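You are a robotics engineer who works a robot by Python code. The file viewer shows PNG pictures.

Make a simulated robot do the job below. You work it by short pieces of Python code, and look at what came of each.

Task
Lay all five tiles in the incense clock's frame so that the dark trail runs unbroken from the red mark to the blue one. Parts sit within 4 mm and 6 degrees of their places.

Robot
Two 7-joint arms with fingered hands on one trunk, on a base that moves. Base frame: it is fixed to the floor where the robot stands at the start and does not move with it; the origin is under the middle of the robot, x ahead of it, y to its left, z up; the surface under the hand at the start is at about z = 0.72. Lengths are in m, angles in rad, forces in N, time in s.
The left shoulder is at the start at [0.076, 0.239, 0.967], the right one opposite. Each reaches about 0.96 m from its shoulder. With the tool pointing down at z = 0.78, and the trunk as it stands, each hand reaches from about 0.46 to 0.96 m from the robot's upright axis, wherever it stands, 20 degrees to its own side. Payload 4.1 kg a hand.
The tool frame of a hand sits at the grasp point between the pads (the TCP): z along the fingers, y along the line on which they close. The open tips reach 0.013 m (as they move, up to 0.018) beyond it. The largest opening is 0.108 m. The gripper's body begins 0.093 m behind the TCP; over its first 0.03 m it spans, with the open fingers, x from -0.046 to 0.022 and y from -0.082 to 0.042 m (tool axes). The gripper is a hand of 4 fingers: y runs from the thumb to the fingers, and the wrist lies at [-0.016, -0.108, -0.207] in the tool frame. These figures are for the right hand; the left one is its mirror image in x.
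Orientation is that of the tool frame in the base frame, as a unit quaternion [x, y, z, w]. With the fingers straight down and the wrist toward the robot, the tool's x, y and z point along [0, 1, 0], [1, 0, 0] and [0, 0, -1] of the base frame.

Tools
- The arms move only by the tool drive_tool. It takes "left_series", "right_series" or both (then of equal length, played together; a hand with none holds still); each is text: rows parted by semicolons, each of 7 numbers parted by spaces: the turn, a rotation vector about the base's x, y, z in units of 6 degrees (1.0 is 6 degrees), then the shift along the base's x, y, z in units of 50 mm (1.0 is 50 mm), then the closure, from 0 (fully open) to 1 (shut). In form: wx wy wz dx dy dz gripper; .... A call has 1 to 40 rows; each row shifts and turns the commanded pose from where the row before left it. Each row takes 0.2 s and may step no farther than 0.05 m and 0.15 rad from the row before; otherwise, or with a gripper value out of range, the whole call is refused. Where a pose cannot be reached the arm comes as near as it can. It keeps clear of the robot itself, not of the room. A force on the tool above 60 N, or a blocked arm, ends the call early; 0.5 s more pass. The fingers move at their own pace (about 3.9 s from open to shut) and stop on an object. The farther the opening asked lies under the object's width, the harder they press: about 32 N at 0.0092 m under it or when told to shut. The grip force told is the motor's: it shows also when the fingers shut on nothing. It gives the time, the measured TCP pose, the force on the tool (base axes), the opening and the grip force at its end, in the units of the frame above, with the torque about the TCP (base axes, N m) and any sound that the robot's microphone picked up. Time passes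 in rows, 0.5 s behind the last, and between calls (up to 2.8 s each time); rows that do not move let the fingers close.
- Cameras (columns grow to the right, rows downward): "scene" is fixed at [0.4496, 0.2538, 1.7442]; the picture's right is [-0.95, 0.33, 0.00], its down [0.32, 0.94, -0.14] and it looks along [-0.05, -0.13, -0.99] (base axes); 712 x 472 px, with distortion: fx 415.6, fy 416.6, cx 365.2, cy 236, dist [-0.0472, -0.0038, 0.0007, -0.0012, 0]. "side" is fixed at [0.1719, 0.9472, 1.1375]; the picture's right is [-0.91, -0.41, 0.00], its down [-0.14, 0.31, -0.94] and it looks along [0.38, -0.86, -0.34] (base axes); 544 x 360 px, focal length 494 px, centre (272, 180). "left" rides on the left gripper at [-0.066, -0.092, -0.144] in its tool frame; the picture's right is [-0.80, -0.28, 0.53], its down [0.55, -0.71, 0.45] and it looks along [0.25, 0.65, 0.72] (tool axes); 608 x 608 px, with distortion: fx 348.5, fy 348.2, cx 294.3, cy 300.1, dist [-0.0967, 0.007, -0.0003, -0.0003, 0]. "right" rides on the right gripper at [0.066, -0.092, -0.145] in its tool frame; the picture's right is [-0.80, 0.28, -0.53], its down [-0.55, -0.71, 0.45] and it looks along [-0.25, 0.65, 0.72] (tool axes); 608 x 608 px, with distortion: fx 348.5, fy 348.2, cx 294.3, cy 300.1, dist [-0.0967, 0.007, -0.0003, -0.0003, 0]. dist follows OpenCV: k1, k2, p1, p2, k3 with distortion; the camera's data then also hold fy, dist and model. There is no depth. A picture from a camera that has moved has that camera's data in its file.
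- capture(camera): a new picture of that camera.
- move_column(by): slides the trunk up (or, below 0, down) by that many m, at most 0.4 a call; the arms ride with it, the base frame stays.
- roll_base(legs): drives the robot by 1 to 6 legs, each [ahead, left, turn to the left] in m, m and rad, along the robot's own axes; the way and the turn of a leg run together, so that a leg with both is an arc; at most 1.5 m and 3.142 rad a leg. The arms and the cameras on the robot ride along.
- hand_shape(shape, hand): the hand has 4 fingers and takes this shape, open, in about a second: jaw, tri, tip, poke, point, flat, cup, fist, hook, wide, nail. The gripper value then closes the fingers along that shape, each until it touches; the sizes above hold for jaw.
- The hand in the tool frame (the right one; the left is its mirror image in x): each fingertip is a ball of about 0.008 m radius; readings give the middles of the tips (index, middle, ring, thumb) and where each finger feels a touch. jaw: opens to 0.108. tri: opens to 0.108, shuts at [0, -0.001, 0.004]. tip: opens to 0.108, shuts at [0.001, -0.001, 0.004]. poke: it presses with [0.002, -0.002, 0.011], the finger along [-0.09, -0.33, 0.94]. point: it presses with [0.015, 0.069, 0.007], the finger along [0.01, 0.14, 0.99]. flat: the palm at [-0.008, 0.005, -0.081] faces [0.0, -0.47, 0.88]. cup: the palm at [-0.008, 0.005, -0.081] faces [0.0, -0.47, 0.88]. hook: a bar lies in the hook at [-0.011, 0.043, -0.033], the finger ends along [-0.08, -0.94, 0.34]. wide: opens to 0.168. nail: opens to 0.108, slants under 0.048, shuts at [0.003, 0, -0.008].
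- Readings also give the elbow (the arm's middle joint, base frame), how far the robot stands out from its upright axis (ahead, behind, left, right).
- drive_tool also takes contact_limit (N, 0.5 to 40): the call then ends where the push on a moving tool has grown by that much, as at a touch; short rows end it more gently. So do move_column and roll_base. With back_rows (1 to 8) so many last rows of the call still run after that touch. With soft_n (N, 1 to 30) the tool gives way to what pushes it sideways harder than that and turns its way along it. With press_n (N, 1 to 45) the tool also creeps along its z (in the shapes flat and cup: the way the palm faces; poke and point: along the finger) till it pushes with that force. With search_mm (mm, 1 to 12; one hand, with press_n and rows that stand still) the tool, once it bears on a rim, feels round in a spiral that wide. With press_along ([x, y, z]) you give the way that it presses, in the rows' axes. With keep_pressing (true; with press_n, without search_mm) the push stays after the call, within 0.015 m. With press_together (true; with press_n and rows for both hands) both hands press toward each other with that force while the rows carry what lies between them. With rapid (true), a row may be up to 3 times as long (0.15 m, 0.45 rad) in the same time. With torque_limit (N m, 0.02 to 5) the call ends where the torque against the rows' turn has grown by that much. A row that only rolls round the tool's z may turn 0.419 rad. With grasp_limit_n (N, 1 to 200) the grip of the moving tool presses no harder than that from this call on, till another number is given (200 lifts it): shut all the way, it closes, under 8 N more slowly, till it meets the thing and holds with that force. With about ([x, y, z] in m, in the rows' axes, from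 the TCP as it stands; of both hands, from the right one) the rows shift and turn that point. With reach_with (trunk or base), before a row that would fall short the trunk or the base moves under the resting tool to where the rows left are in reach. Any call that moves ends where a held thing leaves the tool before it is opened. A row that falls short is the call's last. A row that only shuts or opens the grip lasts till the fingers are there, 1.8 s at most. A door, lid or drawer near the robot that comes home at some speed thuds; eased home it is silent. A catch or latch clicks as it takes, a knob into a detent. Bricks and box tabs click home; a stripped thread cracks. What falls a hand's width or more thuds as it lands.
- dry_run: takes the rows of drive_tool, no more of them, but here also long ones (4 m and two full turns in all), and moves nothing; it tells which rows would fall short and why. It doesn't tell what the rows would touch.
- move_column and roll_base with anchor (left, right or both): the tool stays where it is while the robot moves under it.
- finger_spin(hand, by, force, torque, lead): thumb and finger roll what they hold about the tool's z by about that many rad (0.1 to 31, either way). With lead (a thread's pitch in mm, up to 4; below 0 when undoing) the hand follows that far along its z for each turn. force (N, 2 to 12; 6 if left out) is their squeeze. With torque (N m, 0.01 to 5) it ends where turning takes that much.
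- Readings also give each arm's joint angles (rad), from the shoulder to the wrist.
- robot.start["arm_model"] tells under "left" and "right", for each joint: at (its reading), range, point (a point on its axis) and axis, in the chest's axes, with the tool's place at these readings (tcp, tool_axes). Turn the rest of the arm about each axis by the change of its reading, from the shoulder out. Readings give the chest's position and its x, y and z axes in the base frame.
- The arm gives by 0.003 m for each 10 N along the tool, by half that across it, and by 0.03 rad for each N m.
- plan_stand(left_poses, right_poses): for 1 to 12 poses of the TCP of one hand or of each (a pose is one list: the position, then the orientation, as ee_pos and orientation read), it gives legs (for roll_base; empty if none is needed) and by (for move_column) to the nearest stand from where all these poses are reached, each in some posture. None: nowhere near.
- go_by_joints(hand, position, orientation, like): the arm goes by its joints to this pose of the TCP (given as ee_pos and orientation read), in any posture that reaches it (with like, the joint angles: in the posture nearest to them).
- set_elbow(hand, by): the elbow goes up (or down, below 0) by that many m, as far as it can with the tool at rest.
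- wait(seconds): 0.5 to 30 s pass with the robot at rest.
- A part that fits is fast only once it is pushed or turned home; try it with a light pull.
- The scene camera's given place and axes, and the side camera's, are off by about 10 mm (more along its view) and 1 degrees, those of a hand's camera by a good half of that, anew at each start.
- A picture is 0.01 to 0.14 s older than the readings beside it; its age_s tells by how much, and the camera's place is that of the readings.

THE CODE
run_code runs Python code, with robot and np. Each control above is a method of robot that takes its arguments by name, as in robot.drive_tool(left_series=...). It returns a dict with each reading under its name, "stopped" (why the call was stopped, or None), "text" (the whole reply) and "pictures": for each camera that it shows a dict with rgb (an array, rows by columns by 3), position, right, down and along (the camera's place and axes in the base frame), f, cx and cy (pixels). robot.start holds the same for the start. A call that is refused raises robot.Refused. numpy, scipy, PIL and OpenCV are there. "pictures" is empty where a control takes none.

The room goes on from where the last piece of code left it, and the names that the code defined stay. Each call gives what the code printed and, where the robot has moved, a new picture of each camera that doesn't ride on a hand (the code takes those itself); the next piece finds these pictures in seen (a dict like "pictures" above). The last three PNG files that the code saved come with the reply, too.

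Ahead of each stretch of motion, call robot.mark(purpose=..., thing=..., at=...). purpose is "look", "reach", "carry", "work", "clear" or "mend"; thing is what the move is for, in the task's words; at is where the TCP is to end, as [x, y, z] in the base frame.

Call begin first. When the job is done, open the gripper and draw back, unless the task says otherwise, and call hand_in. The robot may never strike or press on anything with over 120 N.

Request:
begin()

```text
The code runs in /workdir/runs/start0.
t: 0.0
left_ee_pos: [0.4613, 0.4707, 1.0209]
left_orientation: [0.708, 0.707, -0.001, 0.001]
left_ft_force: [-0.4, 0.2, 0.7]
left_ft_torque: [-0.01, 0.0, -0.01]
left_finger_gap: 0.1076
left_grip_force: 0.1
left_shape: jaw
left_fingertips: [[-0.0094, 0.0612, 0.0037], [0.0102, 0.0626, 0.0037], [0.0284, 0.0628, -0.0001], [0.0068, -0.0614, 0.0015]]
left_joint angles: [0.265, 1.611, 0.534, 2.175, 1.649, -1.688, 0.691]
left_elbow: [0.1246, 0.6189, 1.007]
right_ee_pos: [0.5619, 0.0108, 0.9952]
right_orientation: [0.707, 0.708, -0.001, 0.0]
right_ft_force: [-0.1, -0.3, -0.3]
right_ft_torque: [0.01, -0.02, 0.0]
right_finger_gap: 0.1082
right_grip_force: 0.0
right_shape: jaw
right_fingertips: [[0.0087, 0.0613, 0.0036], [-0.0101, 0.0617, 0.0029], [-0.0279, 0.062, 0.0001], [-0.0071, -0.0606, 0.0019]]
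right_joint angles: [1.869, 0.757, -1.098, 1.691, -1.775, 1.681, -1.833]
right_elbow: [0.4282, -0.332, 1.1492]
trunk travel left (down, up): [-0.473, 0.467]
robot x, y, heading: [0.0004, -0.0024, -0.005]
stands out: [0.644, 0.289, 0.691, 0.399]
chest position: [0.0035, 0.0019, 0.9669]
chest axes: [[1.0, 0.0, -0.0033], [0.0, 1.0, -0.0018], [0.0033, 0.0018, 1.0]]
at 0 s; pictures: scene, side
```

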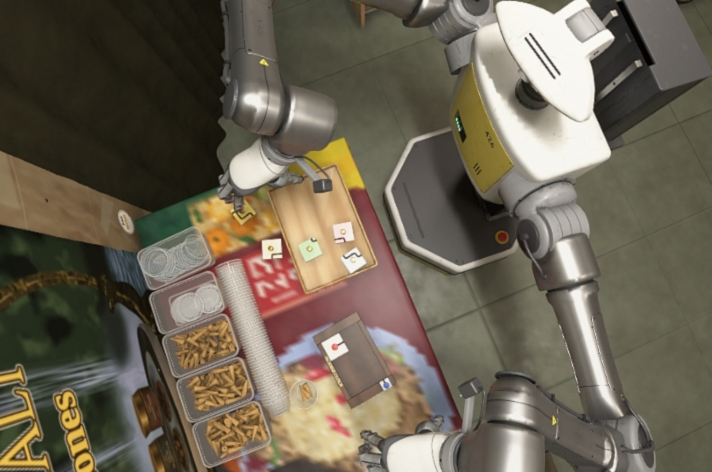

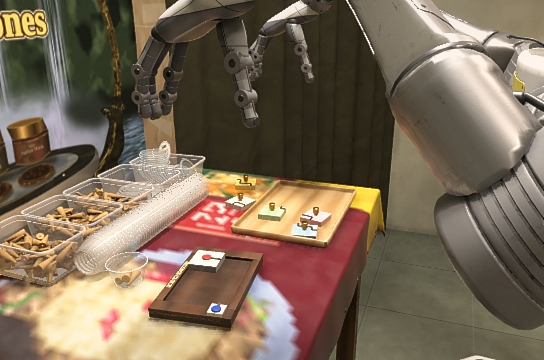

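```python
from PIL import Image
import cv2, os
print(robot.start.keys())
P=robot.start['pictures']
for k,v in P.items(): print(k,{a:(b if a!='rgb' else b.shape) for a,b in v.items()})
def crop(pic,box,s,name):
    im=Image.fromarray(pic['rgb'] if isinstance(pic,dict) else pic).crop(box)
    im=im.resize((int(im.width*s),int(im.height*s)),Image.LANCZOS); im.save(name)
crop(P['scene'],(215,170,415,420),5,'a.png')
crop(P['side'],(130,160,380,340),5,'b.png')
L=robot.capture(camera='left'); R=robot.capture(camera='right')
print(L['text'])
L=L['pictures']['left'];R=R['pictures']['right']
Image.fromarray(np.hstack([L['rgb'],R['rgb']])).save('c.png')
print({a:b for a,b in L.items() if a!='rgb'});print({a:b for a,b in R.items() if a!='rgb'})
print(robot.start['arm_model'])
```

```text
dict_keys(['stopped', 'text', 't', 'left_ee_pos', 'left_orientation', 'left_ft_force', 'left_ft_torque', 'left_finger_gap', 'left_grip_force', 'left_shape', 'left_fingertips', 'left_joint angles', 'left_elbow', 'right_ee_pos', 'right_orientation', 'right_ft_force', 'right_ft_torque', 'right_finger_gap', 'right_grip_force', 'right_shape', 'right_fingertips', 'right_joint angles', 'right_elbow', 'trunk travel left (down, up)', 'robot x, y, heading', 'stands out', 'chest position', 'chest axes', 'pictures', 'arm_model'])
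scene {'position': array([0.4496, 0.2538, 1.7442]), 'right': array([-0.9454,  0.326 ,  0.    ]), 'down': array([ 0.3227,  0.9359, -0.1414]), 'along': array([-0.0461, -0.1337, -0.99  ]), 'f': 415.6, 'cx': 365.2, 'cy': 236.0, 'fy': 416.6, 'dist': array([-0.0472, -0.0038,  0.0007, -0.0012,  0.    ]), 'model': 'radial', 'age_s': 0.093, 'rgb': (472, 712, 3)}
right {'position': array([0.4718, 0.0766, 1.1408]), 'right': array([ 0.284 , -0.7972,  0.5327]), 'down': array([-0.7065, -0.5496, -0.4458]), 'along': array([ 0.6482, -0.2498, -0.7193]), 'f': 348.5, 'cx': 294.3, 'cy': 300.1, 'fy': 348.2, 'dist': array([-0.0967,  0.007 , -0.0003, -0.0003,  0.    ]), 'model': 'radial', 'age_s': 0.106, 'rgb': (608, 608, 3)}
left {'position': array([0.3706, 0.4023, 1.166 ]), 'right': array([-0.2833, -0.7987, -0.5308]), 'down': array([-0.7065,  0.5481, -0.4477]), 'along': array([ 0.6486,  0.2482, -0.7195]), 'f': 348.5, 'cx': 294.3, 'cy': 300.1, 'fy': 348.2, 'dist': array([-0.0967,  0.007 , -0.0003, -0.0003,  0.    ]), 'model': 'radial', 'age_s': 0.096, 'rgb': (608, 608, 3)}
side {'position': array([0.1719, 0.9472, 1.1375]), 'right': array([-0.9129, -0.4082,  0.    ]), 'down': array([-0.1406,  0.3145, -0.9388]), 'along': array([ 0.3832, -0.857 , -0.3445]), 'f': 494.5, 'cx': 272.0, 'cy': 180.0, 'age_s': 0.094, 'rgb': (360, 544, 3)}
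taken
{'position': array([0.3706, 0.4023, 1.166 ]), 'right': array([-0.2833, -0.7987, -0.5308]), 'down': array([-0.7065,  0.5481, -0.4477]), 'along': array([ 0.6486,  0.2482, -0.7195]), 'f': 348.5, 'cx': 294.3, 'cy': 300.1, 'fy': 348.2, 'dist': array([-0.0967,  0.007 , -0.0003, -0.0003,  0.    ]), 'model': 'radial', 'age_s': 0.096}
{'position': array([0.4718, 0.0766, 1.1408]), 'right': array([ 0.284 , -0.7972,  0.5327]), 'down': array([-0.7065, -0.5496, -0.4458]), 'along': array([ 0.6482, -0.2498, -0.7193]), 'f': 348.5, 'cx': 294.3, 'cy': 300.1, 'fy': 348.2, 'dist': array([-0.0967,  0.007 , -0.0003, -0.0003,  0.    ]), 'model': 'radial', 'age_s': 0.106}
{'left': {'at': [0.26512, 1.61094, 0.5339, 2.17538, 1.64934, -1.68808, 0.69202], 'range': [[-1.15192, 2.96706], [-0.40143, 2.56563], [-2.56563, 2.56563], [0.03491, 2.51327], [-2.86234, 2.86234], [-2.00713, 2.00713], [-3.00197, 3.00197]], 'point': [[0.0668, 0.164, 0.0008], [0.0725, 0.2373, 0.0017], [0.0802, 0.3518, 0.0075], [0.1202, 0.6162, 0.0435], [0.1913, 0.5735, 0.1162], [0.345, 0.4811, 0.2661], [0.3783, 0.4812, 0.2223]], 'axis': [[0.001, -0.9548, -0.2972], [0.9642, -0.0779, 0.2533], [-0.0671, -0.9965, -0.0507], [0.7114, -0.0122, -0.7027], [-0.5374, 0.6349, -0.5551], [-0.5074, -0.7691, -0.3886], [-0.6062, -0.002, 0.7953]], 'slides': [False, False, False, False, False, False, False], 'tcp': [0.4544, 0.4654, 0.0597], 'tool_axes': [[-0.0001, 1.0, 0.0024], [1.0, 0.0001, 0.0055], [0.0055, 0.0024, -1.0]]}, 'right': {'at': [1.86855, 0.75817, -1.09711, 1.6907, -1.77448, 1.68093, -1.83225], 'range': [[-1.15192, 2.96706], [-0.40143, 2.56563], [-2.56563, 2.56563], [0.03491, 2.51327], [-2.86234, 2.86234], [-2.00713, 2.00713], [-3.00197, 3.00197]], 'point': [[0.0668, -0.1674, 0.0002], [0.0875, -0.2327, 0.0271], [0.1858, -0.2724, 0.0712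], [0.4229, -0.3358, 0.1835], [0.4651, -0.2417, 0.2225], [0.4459, -0.0094, 0.2395], [0.4792, -0.0093, 0.1957]], 'axis': [[-0.001, -0.9559, 0.2938], [0.2964, -0.2809, -0.9128], [0.8561, -0.3454, 0.3843], [-0.4568, -0.1585, 0.8753], [0.1374, 0.9596, 0.2454], [-0.7683, 0.2596, -0.585], [0.6062, 0.002, -0.7953]], 'slides': [False, False, False, False, False, False, False], 'tcp': [0.5553, 0.0073, 0.0332], 'tool_axes': [[-0.0003, 1.0, 0.0023], [1.0, 0.0003, 0.0056], [0.0056, 0.0023, -1.0]]}}
at 0 s; pictures: a.png, b.png, c.png
```

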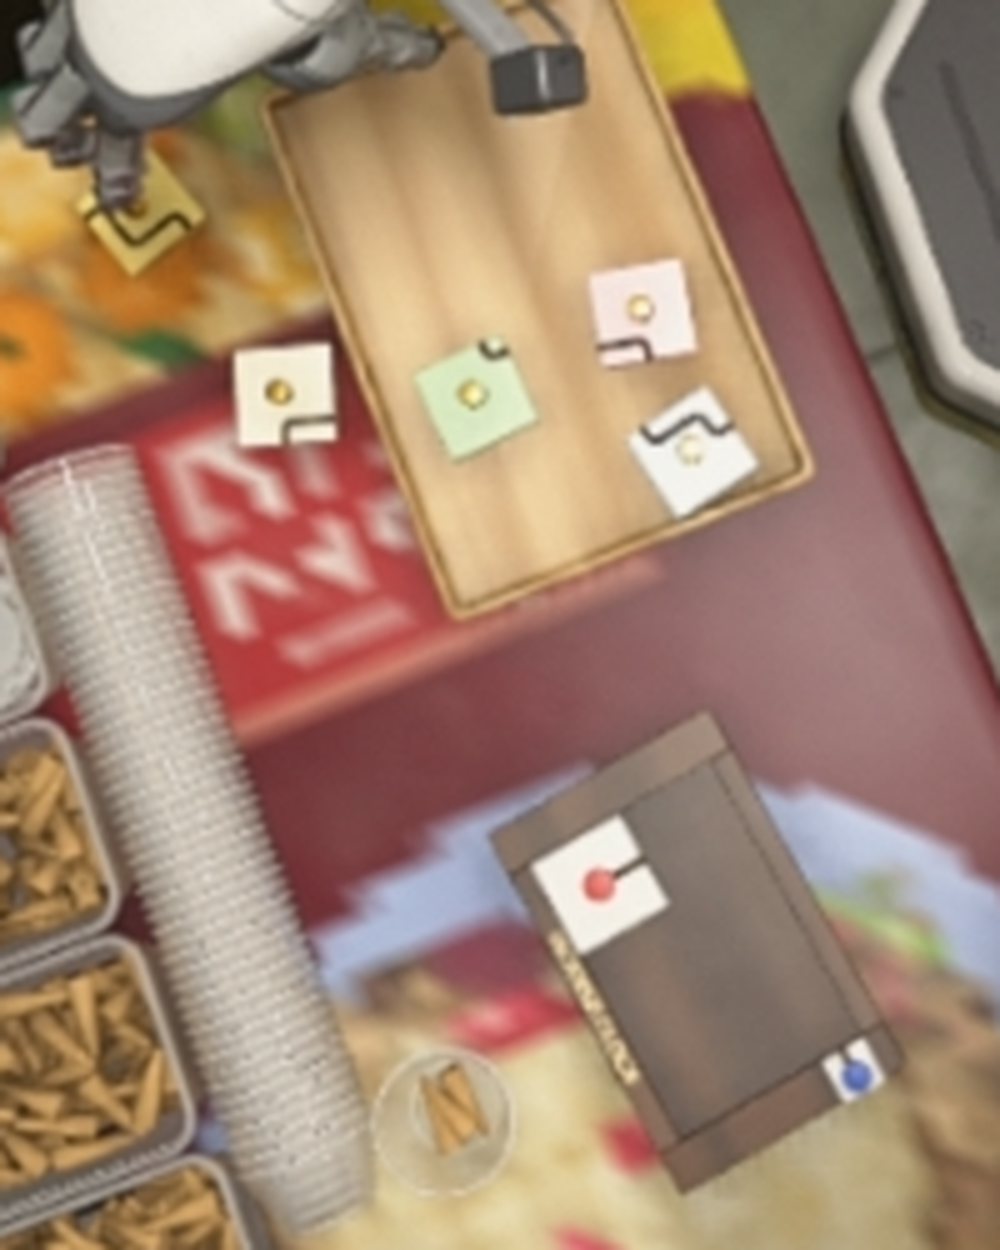

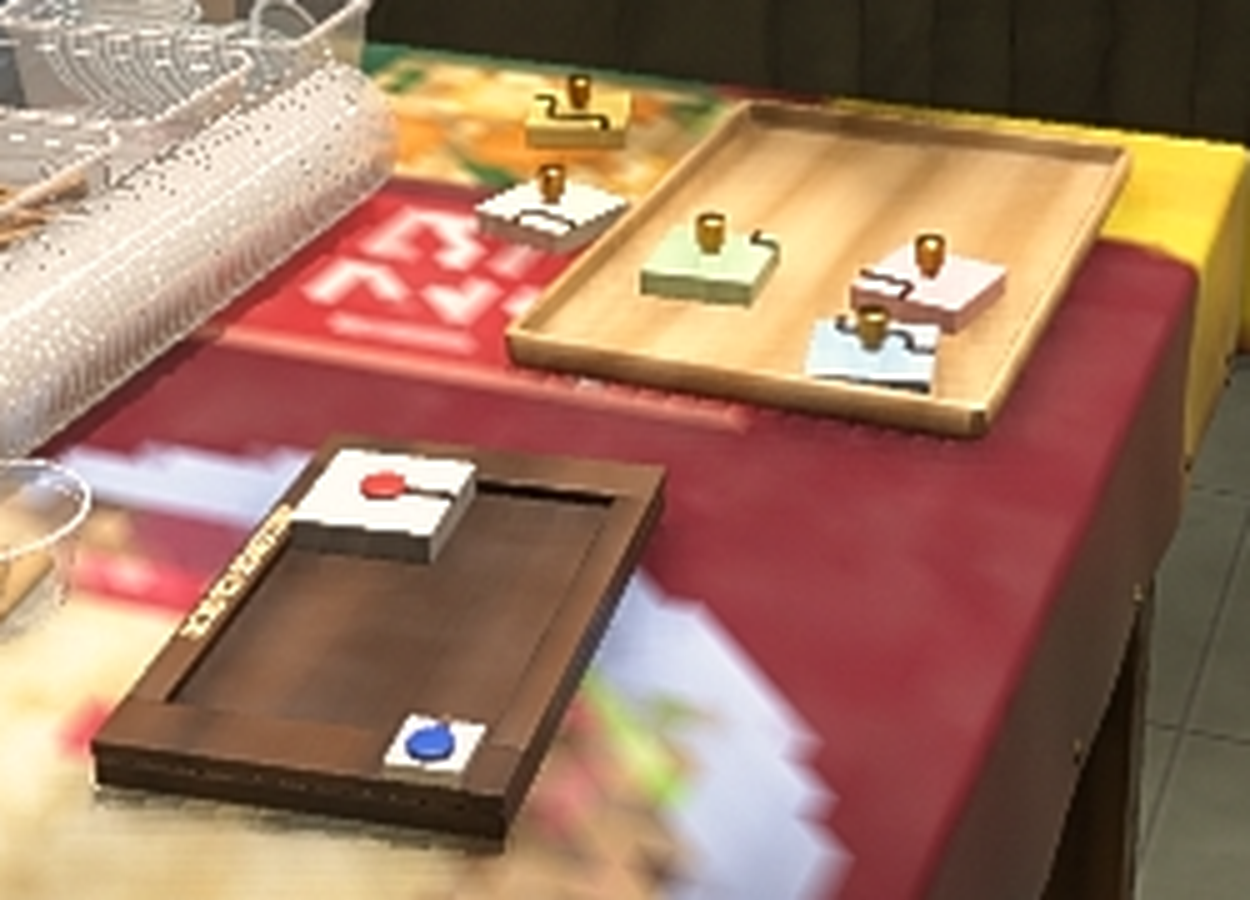

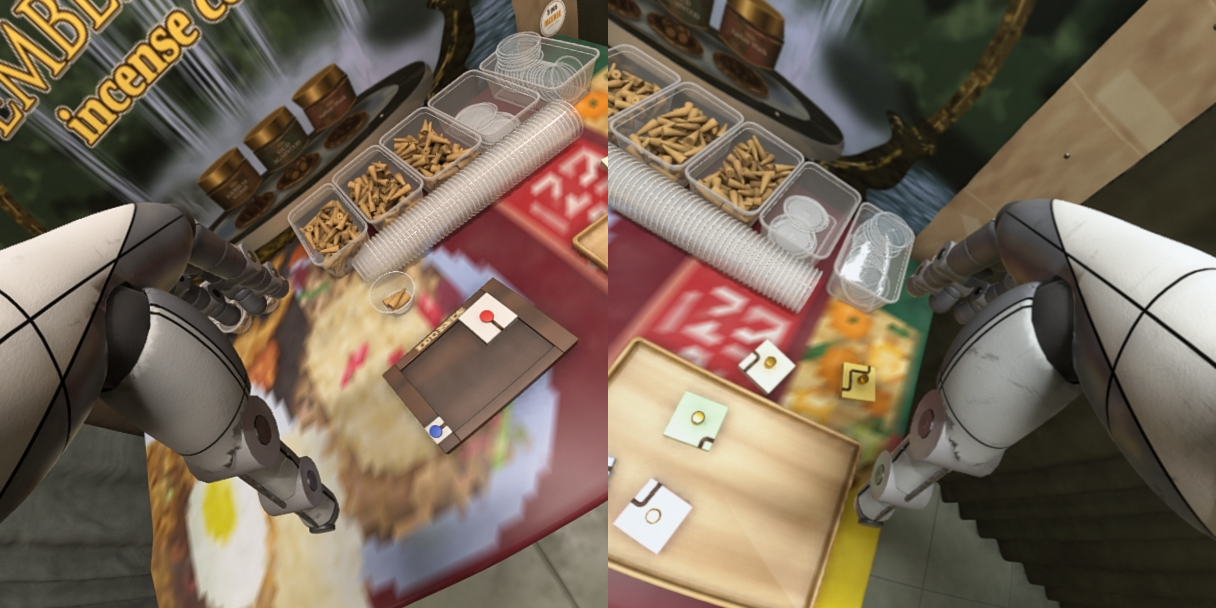

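```python
def KD(c):
    K=np.array([[c['f'],0,c['cx']],[0,c.get('fy',c['f']),c['cy']],[0,0,1.]]); D=np.array(c.get('dist',np.zeros(5)),float); return K,D
def Rm(c):
    M=np.array([c['right'],c['down'],c['along']],float); u,s,vt=np.linalg.svd(M); return u@vt
def proj(c,X):
    X=np.atleast_2d(X).astype(float); K,D=KD(c); q=(X-c['position'])@Rm(c).T
    x=q[:,0]/q[:,2];y=q[:,1]/q[:,2];r2=x*x+y*y
    k=1+D[0]*r2+D[1]*r2**2+D[4]*r2**3
    xd=x*k+2*D[2]*x*y+D[3]*(r2+2*x*x); yd=y*k+D[2]*(r2+2*y*y)+2*D[3]*x*y
    return np.c_[K[0,0]*xd+K[0,2],K[1,1]*yd+K[1,2]]
def ray(c,uv):
    K,D=KD(c); p=cv2.undistortPointsIter(np.array(uv,float).reshape(-1,1,2),K,D,None,None,(3,100,1e-10)).reshape(-1,2)
    d=np.c_[p,np.ones(len(p))]@Rm(c); return d/np.linalg.norm(d,axis=1)[:,None]
def onz(c,uv,z):
    d=ray(c,uv); t=(z-c['position'][2])/d[:,2]; return c['position']+d*t[:,None]
def tri(obs):
    A=np.zeros((3,3));b=np.zeros(3)
    for c,uv in obs:
        d=ray(c,uv)[0];M=np.eye(3)-np.outer(d,d);A+=M;b+=M@c['position']
    X=np.linalg.solve(A,b); return X,[np.round(proj(c,X)[0]-uv,1) for c,uv in obs]
def top(c,x0,x1,y0,y1,z,res=0.0004,grid=0.05):
    # up = +x, left = +y
    xs=np.arange(x1,x0,-res);ys=np.arange(y1,y0,-res)
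    Y,X=np.meshgrid(ys,xs);uv=proj(c,np.c_[X.ravel(),Y.ravel(),np.full(X.size,z)]).astype(np.float32)
    im=cv2.remap(c['rgb'],uv[:,0].reshape(X.shape),uv[:,1].reshape(X.shape),cv2.INTER_CUBIC)
    if grid:
        for x in np.arange(np.ceil(x0/grid)*grid,x1,grid):
            r=int(round((x1-x)/res));cv2.line(im,(0,r),(14,r),(0,255,255),1);cv2.putText(im,'%.2f'%x,(16,r+4),0,0.4,(0,255,255),1)
        for y in np.arange(np.ceil(y0/grid)*grid,y1,grid):
            r=int(round((y1-y)/res));cv2.line(im,(r,0),(r,14),(0,255,255),1);cv2.putText(im,'%.2f'%y,(r-14,28),0,0.4,(0,255,255),1)
    return im
S0=P['scene'];D0=P['side'];L0=L;R0=R
Image.fromarray(top(S0,0.35,0.75,-0.1,0.55,0.735,0.0005)).save('a.png')
Image.fromarray(top(R0,0.38,0.75,-0.15,0.25,0.735)).save('b.png')
Image.fromarray(top(L0,0.40,0.65,0.22,0.52,0.735,0.0003)).save('c.png')
print('red',tri([(S0,(334.5,346.5)),(D0,(206.3,256.7)),(L0,(487,317))]))
print('blue',tri([(S0,(385.8,384.5)),(D0,(215.6,308)),(L0,(435.5,431.5))]))
print('green knob',tri([(S0,(309,248.3)),(D0,(271.6,203)),(R0,(90,417))]))
print('cream knob',tri([(S0,(270.2,247.8)),(D0,(240,193.5)),(R0,(162,362))]))
print('pink knob',tri([(S0,(342.6,231)),(D0,(315.5,207.6)),(R0,(45,516))]))
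```

```text
red (array([0.55680547, 0.33726167, 0.74305902]), [array([-0.8, -2.2]), array([ 2.9, -0.4]), array([-7.6,  1.4])])
blue (array([0.47066732, 0.4577432 , 0.7438958 ]), [array([-0.7, -2.4]), array([2.5, 0.2]), array([-7.3, -0.1])])
green knob (array([0.54624573, 0.09822667, 0.74546214]), [array([-2.5, -1.2]), array([2.8, 0.8]), array([-5.4, -3.7])])
cream knob (array([0.63579724, 0.06602056, 0.74016894]), [array([-2.4, -1. ]), array([2.5, 0.7]), array([-4.3, -2.9])])
pink knob (array([0.45595726, 0.08444042, 0.74630539]), [array([-2.6, -1.3]), array([3.2, 0.6]), array([-6.3, -4.9])])
at 0 s; pictures: a.png, b.png, c.png
```

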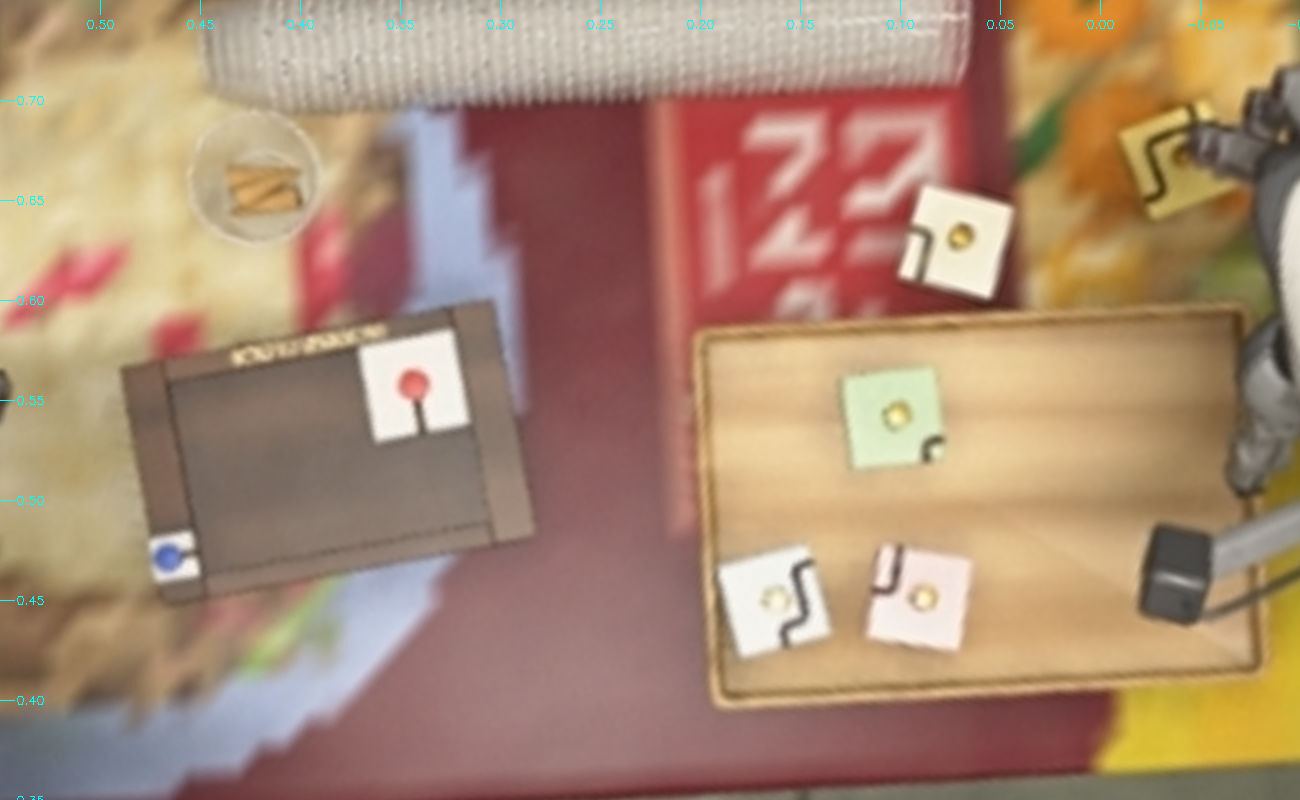

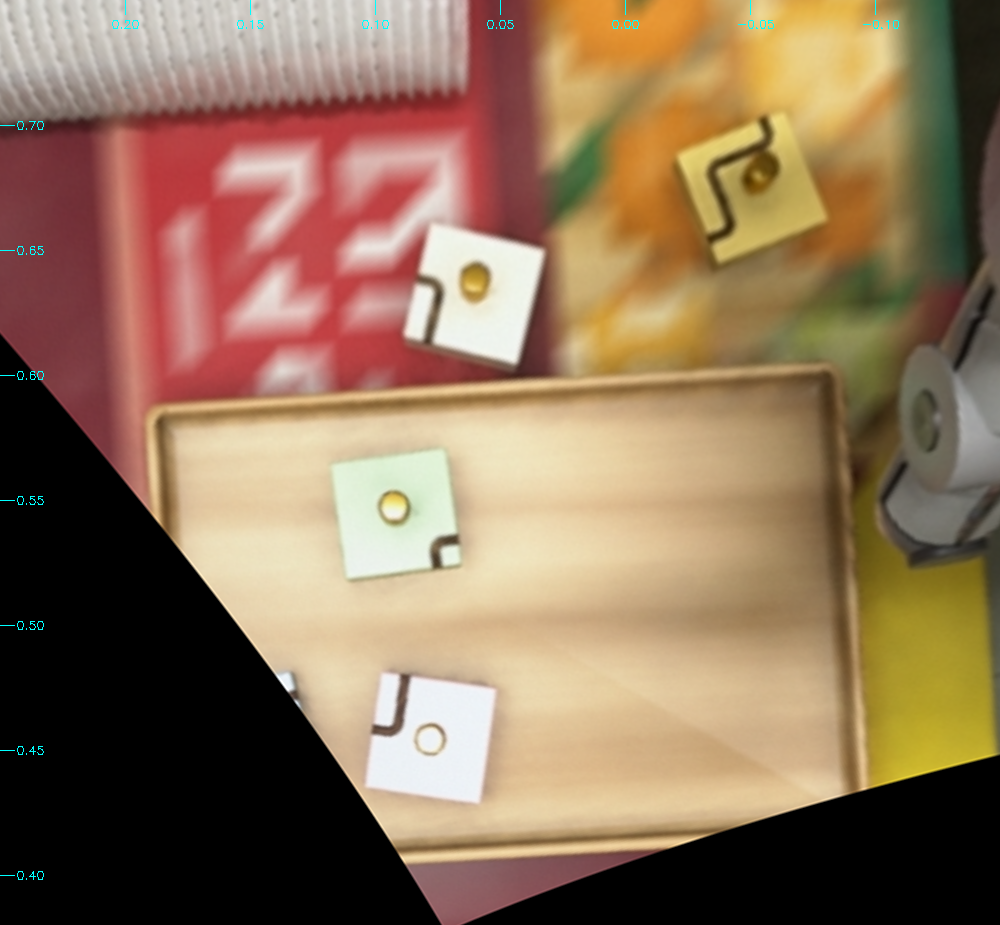

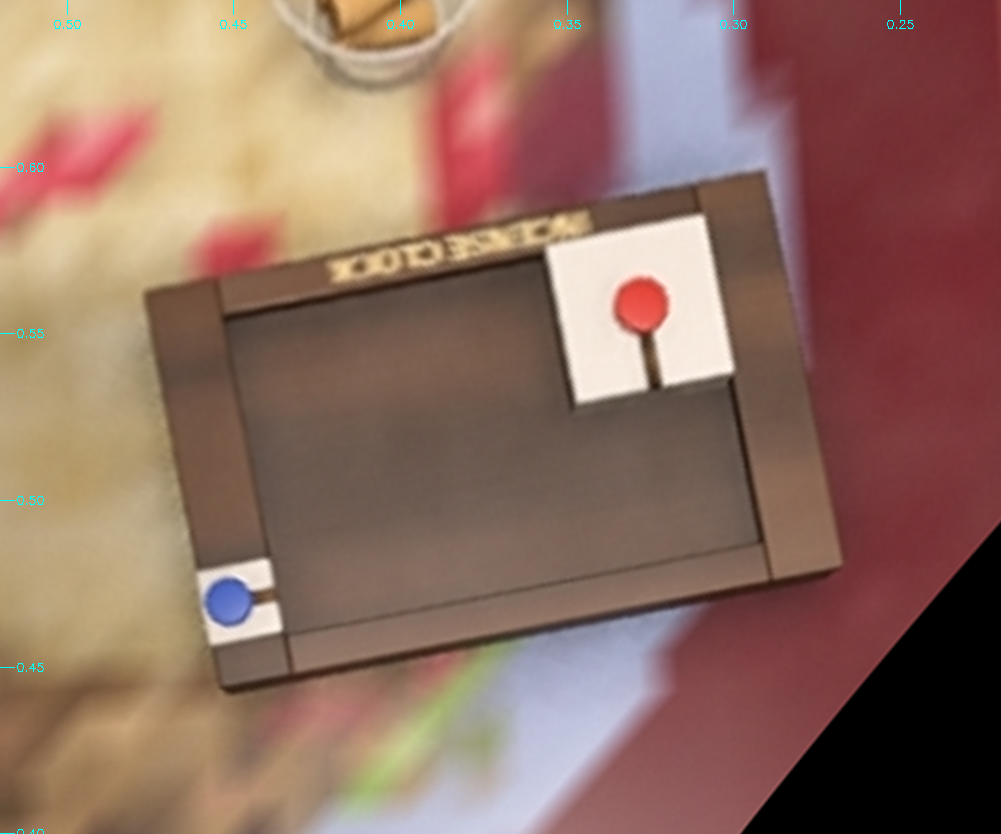

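```python
from scipy.spatial.transform import Rotation as Ro
U=np.deg2rad(6)
def row(dw,dp,g): return ' '.join('%.5f'%v for v in [*(np.array(dw)/U),*(np.array(dp)/0.05),g])
st=robot.start
import time
t=time.time()
p0=np.array(st['left_ee_pos'])
r=robot.dry_run(left_series=row([0,0,np.deg2rad(-60)],np.array([0.5,0.38,0.76])-p0,0))
print(r, time.time()-t)
r=robot.dry_run(left_series=row([0,0,np.deg2rad(90)],np.array([0.45,0.085,0.76])-p0,0))
print(r)
r=robot.dry_run(left_series=row([0,0,np.deg2rad(0)],np.array([0.63,0.065,0.76])-p0,0))
print(r)
```

```text
{'stopped': None, 'text': 'every row is in reach\nleft fingertips at the last pose, as now bent (base frame): [[0.521, 0.32, 0.757], [0.538, 0.329, 0.757], [0.554, 0.338, 0.761], [0.474, 0.434, 0.759]]', 'every row is in reach': '', 'left fingertips at the last pose, as now bent (base frame)': [[0.521, 0.32, 0.757], [0.538, 0.329, 0.757], [0.554, 0.338, 0.761], [0.474, 0.434, 0.759]], 'pictures': {}} 0.1639406681060791
{'stopped': None, 'text': 'left hand would fall short: row 1 (row 1: joint 1, 4 at its end (1 is at the shoulder); short by 0.297 m and 0.995 rad; the last pose is in reach with the trunk moved by -0.05 m; with reach_with the robot looks for a place from which the rows are in reach)\nleft fingertips at the last pose, as now bent (base frame): [[0.458, 0.143, 0.757], [0.439, 0.144, 0.757], [0.421, 0.144, 0.761], [0.442, 0.021, 0.759]]', 'left hand would fall short': 'row 1 (row 1: joint 1, 4 at its end (1 is at the shoulder); short by 0.297 m and 0.995 rad; the last pose is in reach with the trunk moved by -0.05 m; with reach_with the robot looks for a place from which the rows are in reach)', 'left fingertips at the last pose, as now bent (base frame)': [[0.458, 0.143, 0.757], [0.439, 0.144, 0.757], [0.421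, 0.144, 0.761], [0.442, 0.021, 0.759]], 'pictures': {}}
{'stopped': None, 'text': 'every row is in reach\nleft fingertips at the last pose, as now bent (base frame): [[0.69, 0.053, 0.757], [0.691, 0.072, 0.757], [0.691, 0.09, 0.761], [0.568, 0.069, 0.759]]', 'every row is in reach': '', 'left fingertips at the last pose, as now bent (base frame)': [[0.69, 0.053, 0.757], [0.691, 0.072, 0.757], [0.691, 0.09, 0.761], [0.568, 0.069, 0.759]], 'pictures': {}}
at 0 s; pictures: scene, side
```

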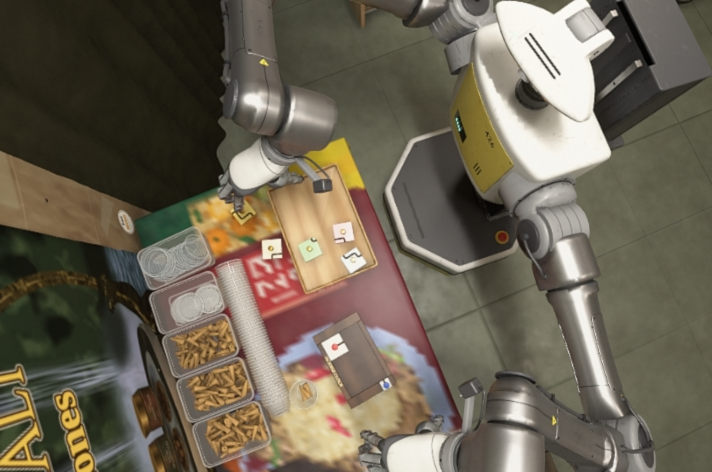

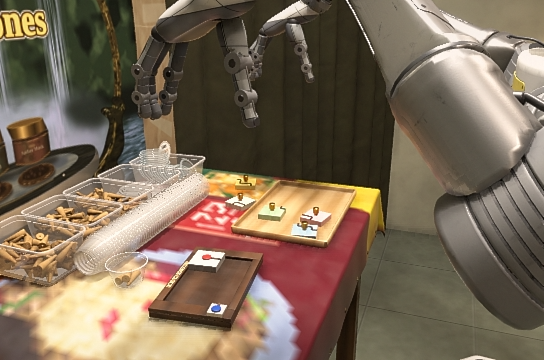

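```python
from scipy.optimize import least_squares
AM=robot.start['arm_model']
def fk(h,q,chest=None):
    m=AM[h];Rr=np.eye(3);t=np.zeros(3);pts=[];axs=[]
    for i in range(7):
        a=np.array(m['axis'][i]);a=a/np.linalg.norm(a);p=np.array(m['point'][i])
        pts.append(Rr@p+t);axs.append(Rr@a)
        Ri=cv2.Rodrigues(a*(q[i]-m['at'][i]))[0]
        t=Rr@(p-Ri@p)+t;Rr=Rr@Ri
    C=np.array(st['chest axes']).T;c=np.array(st['chest position']) if chest is None else chest
    return C@(Rr@np.array(m['tcp'])+t)+c, C@Rr@np.array(m['tool_axes']).T, np.array(pts)@C.T+c, np.array(axs)@C.T
Rd=np.array([[0,1,0],[1,0,0],[0,0,-1.]])
def Ry(d): return Ro.from_euler('z',d,degrees=True).as_matrix()@Rd
def ik(h,p,Rt,q0,chest=None,it=60,cen=0.05):
    rg=np.array(AM[h]['range']);q=np.array(q0,float);mid=rg.mean(1);hw=(rg[:,1]-rg[:,0])/2
    for k in range(it):
        pp,RR,pts,ax=fk(h,q,chest)
        e=np.r_[p-pp,0.3*Ro.from_matrix(Rt@RR.T).as_rotvec()]
        J=np.vstack([np.cross(ax,pp-pts).T,0.3*ax.T])
        Ji=J.T@np.linalg.inv(J@J.T+1e-4*np.eye(6))
        u=(q-mid)/hw
        dq=Ji@e+((np.eye(7)-Ji@J)@(-cen*8*u**7) if k<it-8 else 0)
        dq*=min(1,0.25/np.abs(dq).max())
        q=np.clip(q+dq,rg[:,0],rg[:,1])
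    pp,RR,pts,ax=fk(h,q,chest)
    e=np.r_[p-pp,0.3*Ro.from_matrix(Rt@RR.T).as_rotvec()]
    mg=np.minimum(q-rg[:,0],rg[:,1]-q)
    return q,np.linalg.norm(e),mg,pts
for h in ['left','right']: print(fk(h,st[h+'_joint angles'])[:2])
spots=dict(cream=(0.63,0.066),green=(0.545,0.098),blue=(0.452,0.158),pink=(0.454,0.085),yellow=(0.673,-0.045),Cb=(0.51,0.33),Bb=(0.5,0.377),Bt=(0.548,0.386),At=(0.54,0.433),Ab=(0.492,0.424))
for h in ['left','right']:
  for n in ['pink','yellow','green','At','Cb']:
    p=np.r_[spots[n],0.75]
    y0=-30 if h=='left' else 30
    q0=ik(h,p,Ry(y0),st[h+'_joint angles'])[0]
    out={}
    for sg in (1,-1):
        q=q0
        for y in range(y0,y0+sg*200,sg*15):
            q,e,mg,pts=ik(h,p,Ry(y),q,it=40)
            if e>0.002: break
            out[y]='%d:%.2f(j%d)'%(y,mg.min(),mg.argmin()+1)
    print(h,n,' '.join(out[k] for k in sorted(out)))
```

```text
(array([0.45815688, 0.467603  , 1.02434297]), array([[ 2.49668608e-04,  1.00001752e+00,  2.46123544e-03],
       [ 1.00000382e+00, -2.33336592e-04,  1.13939627e-03],
       [ 1.14053852e-03,  2.46072126e-03, -1.00002139e+00]]))
(array([0.55873114, 0.00961477, 0.99787689]), array([[-0.00184766,  1.000016  ,  0.00262222],
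       [ 1.00000172,  0.00186995, -0.00131742],
       [-0.00132059,  0.00261907, -1.00002108]]))
left pink 
left yellow -150:0.18(j6) -135:0.38(j6) -120:0.54(j6) -105:0.70(j6) -90:0.88(j6) -75:0.91(j4) -60:0.81(j4) -45:0.75(j4) -30:0.71(j4) -15:0.71(j4) 0:0.65(j6) 15:0.58(j6) 30:0.53(j6) 45:0.50(j6) 60:0.48(j7) 75:0.39(j7) 90:0.30(j7) 105:0.21(j7)
left green -225:0.24(j6) -210:0.26(j6) -195:0.29(j6) -180:0.33(j6) -165:0.39(j6) -150:0.46(j6) -135:0.55(j6) -120:0.63(j4) -105:0.53(j4) -90:0.41(j4) -75:0.31(j4) -60:0.23(j4) -45:0.17(j4) -30:0.13(j4) -15:0.11(j4) 0:0.11(j4) 15:0.12(j4) 30:0.16(j4) 45:0.23(j4) 60:0.12(j7) 75:0.00(j7) 90:0.07(j7) 105:0.02(j7)
left At -210:0.10(j7) -195:0.19(j6) -180:0.20(j6) -165:0.22(j6) -150:0.26(j6) -135:0.31(j6) -120:0.37(j6) -105:0.45(j6) -90:0.54(j6) -75:0.65(j6) -60:0.58(j4) -45:0.47(j4) -30:0.38(j4) -15:0.30(j4) 0:0.24(j4) 15:0.20(j4) 30:0.18(j4) 45:0.17(j4) 60:0.19(j4) 75:0.24(j4) 90:0.31(j6) 105:0.12(j7)
left Cb -225:0.20(j7) -210:0.26(j6) -195:0.27(j6) -180:0.30(j6) -165:0.33(j6) -150:0.37(j6) -135:0.42(j6) -120:0.49(j6) -105:0.57(j4) -90:0.48(j4) -75:0.39(j4) -60:0.29(j4) -45:0.19(j4) -30:0.12(j4) -15:0.06(j4) 0:0.02(j4)
right pink -165:0.46(j6) -150:0.39(j6) -135:0.36(j6) -120:0.36(j6) -105:0.38(j6) -90:0.41(j6) -75:0.46(j6) -60:0.51(j6) -45:0.56(j6) -30:0.61(j6) -15:0.62(j4) 0:0.54(j4) 15:0.48(j4) 30:0.45(j4) 45:0.46(j4) 60:0.52(j4) 75:0.19(j7)
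right yellow -135:0.01(j6) -120:0.11(j6) -105:0.22(j6) -90:0.31(j6) -75:0.40(j6) -60:0.49(j6) -45:0.58(j6) -30:0.68(j6) -15:0.80(j6) 0:0.90(j5) 15:0.90(j3) 30:0.53(j7) 45:0.03(j7)
right green -165:0.24(j6) -150:0.18(j6) -135:0.17(j6) -120:0.20(j6) -105:0.25(j6) -90:0.32(j6) -75:0.39(j6) -60:0.47(j6) -45:0.54(j6) -30:0.61(j6) -15:0.69(j6) 0:0.79(j6) 15:0.75(j4) 30:0.73(j4) 45:0.77(j4) 60:0.30(j7)
right At 30:0.01(j2) 45:0.07(j2)
right Cb -30:0.04(j2) -15:0.15(j2) 0:0.24(j2) 15:0.31(j2) 30:0.38(j2) 45:0.43(j2) 60:0.37(j7)
at 0 s; pictures: none, as the robot has not moved
```

```python
c0=np.array(st['chest position'])
for dz in [0.2,0.3]:
  ch=c0+[0,0,dz]
  print('dz',dz)
  h='left'
  qs=ik(h,p0,Ry(0),st[h+'_joint angles'],ch)[0];print(qs.round(2))
  for n in ['blue','pink','yellow','cream','At','Cb']:
    p=np.r_[spots[n],0.79]
    y0=-75
    q0=qs
    for s in np.linspace(0.2,1,5): q0=ik(h,p0+(p-p0)*s,Ry(y0*s),q0,ch,it=20)[0]
    out={}
    for sg in (1,-1):
        q=q0
        for y in range(y0,y0+sg*160,sg*15):
            q,e,mg,pts=ik(h,p,Ry(y),q,ch,it=30)
            if e>0.002: break
            out[y]='%d:%.2f(j%d)'%(y,mg.min(),mg.argmin()+1)
    print(h,n,' '.join(out[k] for k in sorted(out)))
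```

```text
dz 0.2
[-0.38  1.52  0.49  2.38  1.22 -1.19  0.75]
left blue -225:0.47(j6) -210:0.48(j6) -195:0.51(j6) -180:0.55(j6) -165:0.57(j4) -150:0.53(j4) -135:0.47(j4) -120:0.40(j4) -105:0.33(j4) -90:0.25(j4) -75:0.18(j4) -60:0.13(j4) -45:0.10(j4) -30:0.08(j4) -15:0.07(j4) 0:0.09(j4) 15:0.11(j6) 30:0.24(j6) 45:0.16(j2) 60:0.09(j2) 75:0.02(j2)
left pink -225:0.46(j6) -210:0.48(j6) -195:0.51(j6) -180:0.56(j6) -165:0.61(j6) -150:0.57(j4) -135:0.50(j4) -120:0.42(j4) -105:0.34(j4) -90:0.26(j4) -75:0.20(j4) -60:0.16(j4) -45:0.13(j4) -30:0.12(j4) -15:0.13(j4) 0:0.16(j4) 15:0.00(j6) 30:0.18(j2) 45:0.10(j2) 60:0.03(j2)
left yellow -135:0.40(j4) -120:0.63(j6) -105:0.74(j2) -90:0.81(j2) -75:0.85(j2) -60:0.86(j2) -45:0.84(j2) -30:0.80(j2) -15:0.72(j6) 0:0.58(j6) 15:0.46(j6) 30:0.38(j6) 45:0.36(j6) 60:0.36(j6) 75:0.34(j7)
left cream -225:0.14(j7) -210:0.22(j6) -195:0.23(j6) -180:0.27(j6) -165:0.35(j6) -150:0.44(j6) -135:0.54(j6) -120:0.66(j6) -105:0.81(j6) -90:0.89(j4) -75:0.78(j4) -60:0.70(j4) -45:0.64(j4) -30:0.62(j4) -15:0.61(j4) 0:0.55(j6) 15:0.42(j6) 30:0.36(j6) 45:0.33(j6) 60:0.30(j6) 75:0.14(j7)
left At -210:0.11(j7) -195:0.26(j7) -180:0.34(j6) -165:0.35(j6) -150:0.38(j6) -135:0.42(j6) -120:0.48(j6) -105:0.55(j6) -90:0.65(j6) -75:0.79(j6) -60:0.69(j4) -45:0.59(j4) -30:0.51(j4) -15:0.45(j4) 0:0.42(j4) 15:0.40(j4) 30:0.39(j4) 45:0.39(j4) 60:0.34(j6) 75:0.29(j6)
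left Cb -225:0.24(j7) -210:0.38(j7) -195:0.41(j6) -180:0.43(j6) -165:0.45(j6) -150:0.49(j6) -135:0.53(j6) -120:0.60(j6) -105:0.67(j4) -90:0.59(j4) -75:0.50(j4) -60:0.41(j4) -45:0.34(j4) -30:0.29(j4) -15:0.25(j4) 0:0.23(j4) 15:0.22(j4) 30:0.23(j4) 45:0.23(j4) 60:0.21(j6) 75:0.17(j6)
dz 0.3
[-0.31  1.35  0.18  2.37  0.93 -1.12  0.74]
left blue -225:0.50(j6) -210:0.52(j6) -195:0.55(j6) -180:0.59(j6) -165:0.64(j6) -150:0.70(j4) -135:0.64(j4) -120:0.57(j4) -105:0.50(j4) -90:0.43(j4) -75:0.38(j4) -60:0.34(j4) -45:0.32(j4) -30:0.31(j4) -15:0.32(j4) 0:0.36(j4) 15:0.42(j4) 30:0.42(j2) 45:0.31(j2) 60:0.22(j2) 75:0.13(j2)
left pink -225:0.49(j6) -210:0.51(j6) -195:0.55(j6) -180:0.59(j6) -165:0.65(j6) -150:0.73(j6) -135:0.67(j4) -120:0.60(j4) -105:0.52(j4) -90:0.45(j4) -75:0.40(j4) -60:0.37(j4) -45:0.36(j4) -30:0.36(j4) -15:0.39(j4) 0:0.44(j4) 15:0.46(j6) 30:0.33(j2) 45:0.24(j2) 60:0.15(j2) 75:0.07(j2)
left yellow -105:0.58(j2) -90:0.68(j2) -75:0.74(j2) -60:0.75(j2) -45:0.72(j2) -30:0.67(j2) -15:0.62(j2) 0:0.57(j2) 15:0.51(j2) 30:0.44(j2) 45:0.36(j6) 60:0.29(j2) 75:0.19(j2)
left cream -165:0.33(j6) -150:0.45(j6) -135:0.57(j6) -120:0.70(j6) -105:0.86(j6) -90:0.97(j2) -75:0.97(j4) -60:0.89(j4) -45:0.84(j4) -30:0.83(j4) -15:0.82(j2) 0:0.68(j6) 15:0.53(j6) 30:0.40(j6) 45:0.32(j6) 60:0.24(j2) 75:0.16(j2)
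left At -210:0.07(j7) -195:0.20(j7) -180:0.34(j7) -165:0.40(j6) -150:0.42(j6) -135:0.46(j6) -120:0.52(j6) -105:0.60(j6) -90:0.71(j6) -75:0.87(j6) -60:0.86(j4) -45:0.76(j4) -30:0.69(j4) -15:0.64(j4) 0:0.62(j4) 15:0.61(j4) 30:0.63(j4) 45:0.54(j6) 60:0.40(j6) 75:0.38(j6)
left Cb -225:0.22(j7) -210:0.34(j7) -195:0.47(j6) -180:0.48(j6) -165:0.50(j6) -150:0.54(j6) -135:0.59(j6) -120:0.66(j6) -105:0.76(j6) -90:0.76(j4) -75:0.67(j4) -60:0.58(j4) -45:0.52(j4) -30:0.48(j4) -15:0.46(j4) 0:0.45(j4) 15:0.47(j4) 30:0.50(j4) 45:0.42(j6) 60:0.39(j6) 75:0.29(j2)
at 0 s; pictures: none, as the robot has not moved
```

```python
def show(r,keys=('stopped','t','left_ee_pos','left_orientation','left_ft_force','left_ft_torque','left_finger_gap','left_grip_force','left_fingertips','left_joint angles')):
    print(r['text'])
robot.mark(purpose='reach',thing='cream tile',at=[0.63,0.066,0.745])
r=robot.move_column(by=0.27,anchor='left'); print(r['text'])
r=robot.hand_shape(shape='tri',hand='left'); print(r['text'])
cur=r
shots=[dict(pic=L0,pos=np.array(st['left_ee_pos']),q=np.array(st['left_orientation']),tips=np.array(st['left_fingertips']))]
def shot():
    c=robot.capture(camera='left')['pictures']['left']
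    shots.append(dict(pic=c,pos=np.array(cur['left_ee_pos']),q=np.array(cur['left_orientation']),tips=np.array(cur['left_fingertips'])))
    print('shot',len(shots)-1); return c
c=shot(); R1=robot.capture(camera='right')['pictures']['right']
Image.fromarray(np.hstack([c['rgb'],R1['rgb']])).save('c.png')
```

```text
t: 4.4
left_ee_pos: [0.4617, 0.4678, 1.0202]
left_orientation: [0.708, 0.707, -0.001, 0.001]
left_ft_force: [0.3, 0.8, 0.6]
left_ft_torque: [-0.02, 0.0, 0.01]
left_finger_gap: 0.1076
left_grip_force: 0.1
left_shape: jaw
left_fingertips: [[-0.0094, 0.0612, 0.0037], [0.0102, 0.0626, 0.0037], [0.0284, 0.0628, -0.0001], [0.0068, -0.0614, 0.0015]]
left_joint angles: [-0.14, 1.117, 0.311, 2.41, 0.997, -1.47, 0.588]
left_elbow: [0.0629, 0.5898, 1.0739]
right_ee_pos: [0.5627, 0.011, 1.2631]
right_orientation: [0.707, 0.708, -0.001, 0.0]
right_ft_force: [0.5, -0.9, -0.1]
right_ft_torque: [0.03, -0.01, -0.01]
right_finger_gap: 0.1082
right_grip_force: 0.0
right_shape: jaw
right_fingertips: [[0.0087, 0.0613, 0.0036], [-0.0101, 0.0617, 0.0029], [-0.0279, 0.062, 0.0001], [-0.0071, -0.0606, 0.0019]]
right_joint angles: [1.871, 0.759, -1.1, 1.693, -1.772, 1.681, -1.831]
right_elbow: [0.4247, -0.3347, 1.4166]
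trunk travel left (down, up): [-0.743, 0.197]
robot x, y, heading: [0.0004, -0.0024, -0.005]
stands out: [0.644, 0.289, 0.674, 0.399]
chest position: [0.0038, 0.0019, 1.2344]
chest axes: [[1.0, 0.0, -0.0031], [0.0, 1.0, -0.0017], [0.0031, 0.0017, 1.0]]
t: 5.3
left_ee_pos: [0.4611, 0.4688, 1.0214]
left_orientation: [0.708, 0.707, -0.001, 0.001]
left_ft_force: [-0.7, -0.8, 0.4]
left_ft_torque: [-0.01, 0.03, 0.01]
left_finger_gap: 0.1052
left_grip_force: 0.1
left_shape: tri
left_fingertips: [[-0.0107, 0.0607, 0.0034], [0.0102, 0.0626, 0.0037], [0.0263, -0.0079, -0.0541], [0.0068, -0.0614, 0.0015]]
left_joint angles: [-0.138, 1.119, 0.312, 2.41, 0.997, -1.471, 0.588]
left_elbow: [0.0632, 0.5897, 1.0718]
right_ee_pos: [0.5623, 0.0109, 1.2648]
right_orientation: [0.707, 0.708, -0.001, 0.0]
right_ft_force: [0.1, 1.0, 0.3]
right_ft_torque: [0.01, 0.0, 0.03]
right_finger_gap: 0.1082
right_grip_force: 0.0
right_shape: jaw
right_fingertips: [[0.0087, 0.0613, 0.0036], [-0.0101, 0.0617, 0.0029], [-0.0279, 0.062, 0.0001], [-0.0071, -0.0606, 0.0019]]
right_joint angles: [1.873, 0.757, -1.1, 1.689, -1.77, 1.681, -1.833]
right_elbow: [0.4258, -0.3299, 1.4207]
trunk travel left (down, up): [-0.743, 0.197]
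robot x, y, heading: [0.0004, -0.0024, -0.005]
stands out: [0.644, 0.289, 0.674, 0.398]
chest position: [0.0039, 0.002, 1.2344]
chest axes: [[1.0, 0.0, -0.0031], [0.0, 1.0, -0.0017], [0.0031, 0.0017, 1.0]]
shot 1
at 5 s; pictures: scene, side, c.png
```

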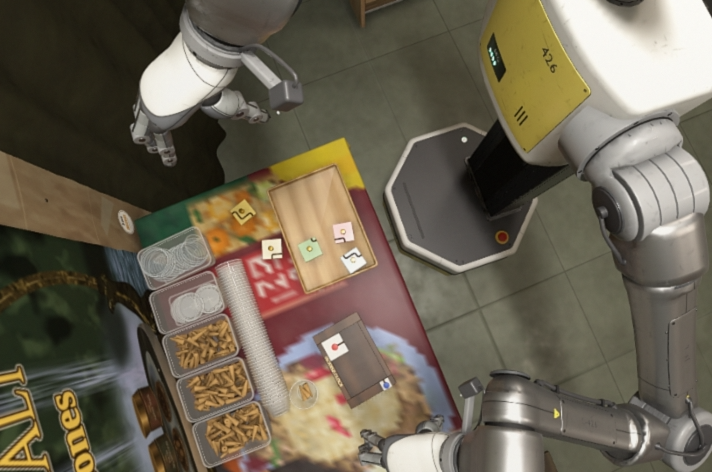

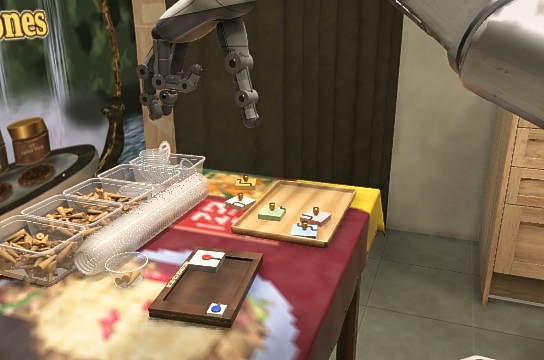

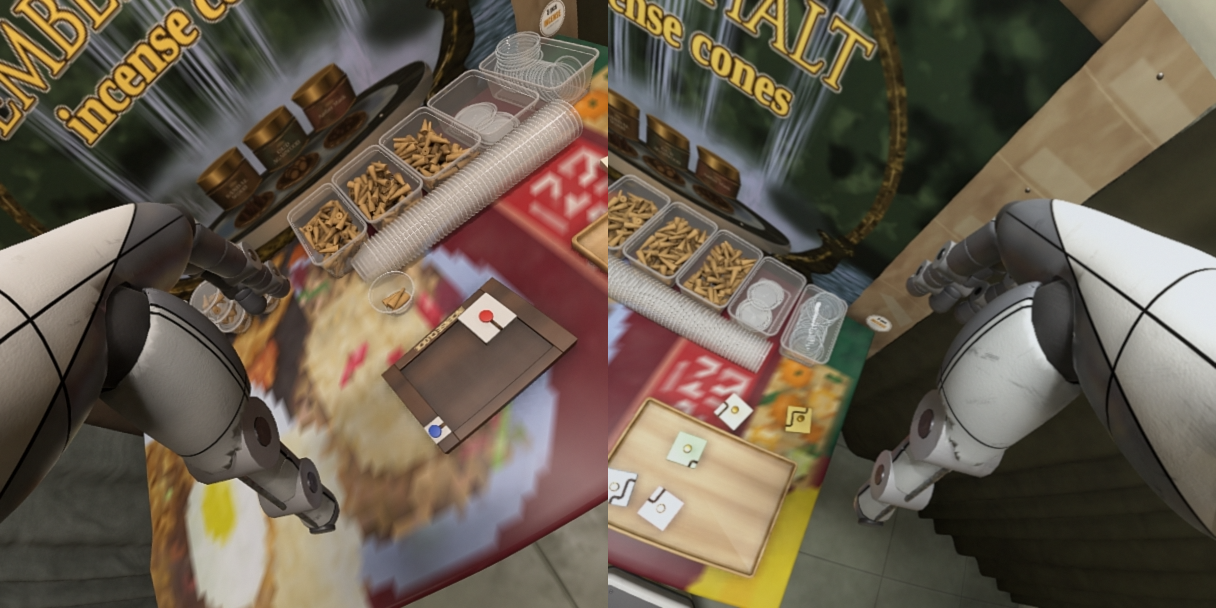

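```python
S1=seen['scene'];D1=seen['side']
def pose(): return np.array(cur['left_ee_pos']),Ro.from_quat(cur['left_orientation']).as_matrix()
def yaw_of(Rt):
    M=Rt@Rd.T; return np.rad2deg(np.arctan2(M[1,0]-M[0,1],M[0,0]+M[1,1]))
def brief(r):
    for l in r['text'].split('\n'):
        if not l.startswith(('right','trunk','robot x','stands','chest ax','left_shape')): print(l)
    if 'left_orientation' in r:
        Rt=Ro.from_quat(r['left_orientation']).as_matrix(); print('yaw %.2f'%yaw_of(Rt),'z',Rt[:,2].round(4),'stopped',r['stopped'])
def ease(n):
    t=np.linspace(0,1,n+1); v=np.minimum(1,np.minimum(t[:-1]+0.5/n,1-t[:-1]-0.5/n)/0.25); s=np.r_[0,np.cumsum(v)]; return s/s[-1]
def rows_from(Pp,Yw,G):
    return '; '.join(row([0,0,np.deg2rad(Yw[i+1]-Yw[i])],Pp[i+1]-Pp[i],G[i+1]) for i in range(len(Pp)-1))
def line(dp,dyaw,g,n):
    s=ease(n); return rows_from(s[:,None]*np.array(dp),s*dyaw,[g]*(n+1))
def go(rows,**k):
    global cur
    cur=robot.drive_tool(left_series=rows,**k); brief(cur); return cur
p,Rt=pose()
rows=line(np.array([0.632,0.068,0.80])-p,-45-yaw_of(Rt),0.62,16)
d=robot.dry_run(left_series=rows);print(d['text'])
if 'every row is in reach' in d['text']:
    go(rows); c=shot(); crop(c,(0,0,608,608),2,'c.png')
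```

```text
every row is in reach
left fingertips at the last pose, as now bent (base frame): [[0.667, 0.017, 0.797], [0.682, 0.031, 0.797], [0.644, 0.092, 0.856], [0.592, 0.115, 0.799]]
t: 9.7
left_ee_pos: [0.6309, 0.0659, 0.8012]
left_orientation: [0.923, 0.385, -0.001, 0.0]
left_ft_force: [-0.3, 0.3, -0.2]
left_ft_torque: [-0.01, -0.01, 0.05]
left_finger_gap: 0.0405
left_grip_force: 0.0
left_fingertips: [[-0.0085, 0.0278, 0.0046], [0.009, 0.0288, 0.0042], [0.0277, -0.0071, -0.0601], [0.0016, -0.0286, 0.0027]]
left_joint angles: [0.569, 0.482, -0.778, 1.765, 0.63, -1.14, 0.202]
left_elbow: [0.3041, 0.3763, 0.9588]
left joints allow a turn about the tool's z of: [3.316, -2.094]
chest position: [0.0049, -0.0004, 1.2352]
yaw -44.72 z [-1.8e-03 -8.0e-04 -1.0e+00] stopped None
shot 2
at 10 s; pictures: scene, side, c.png
```

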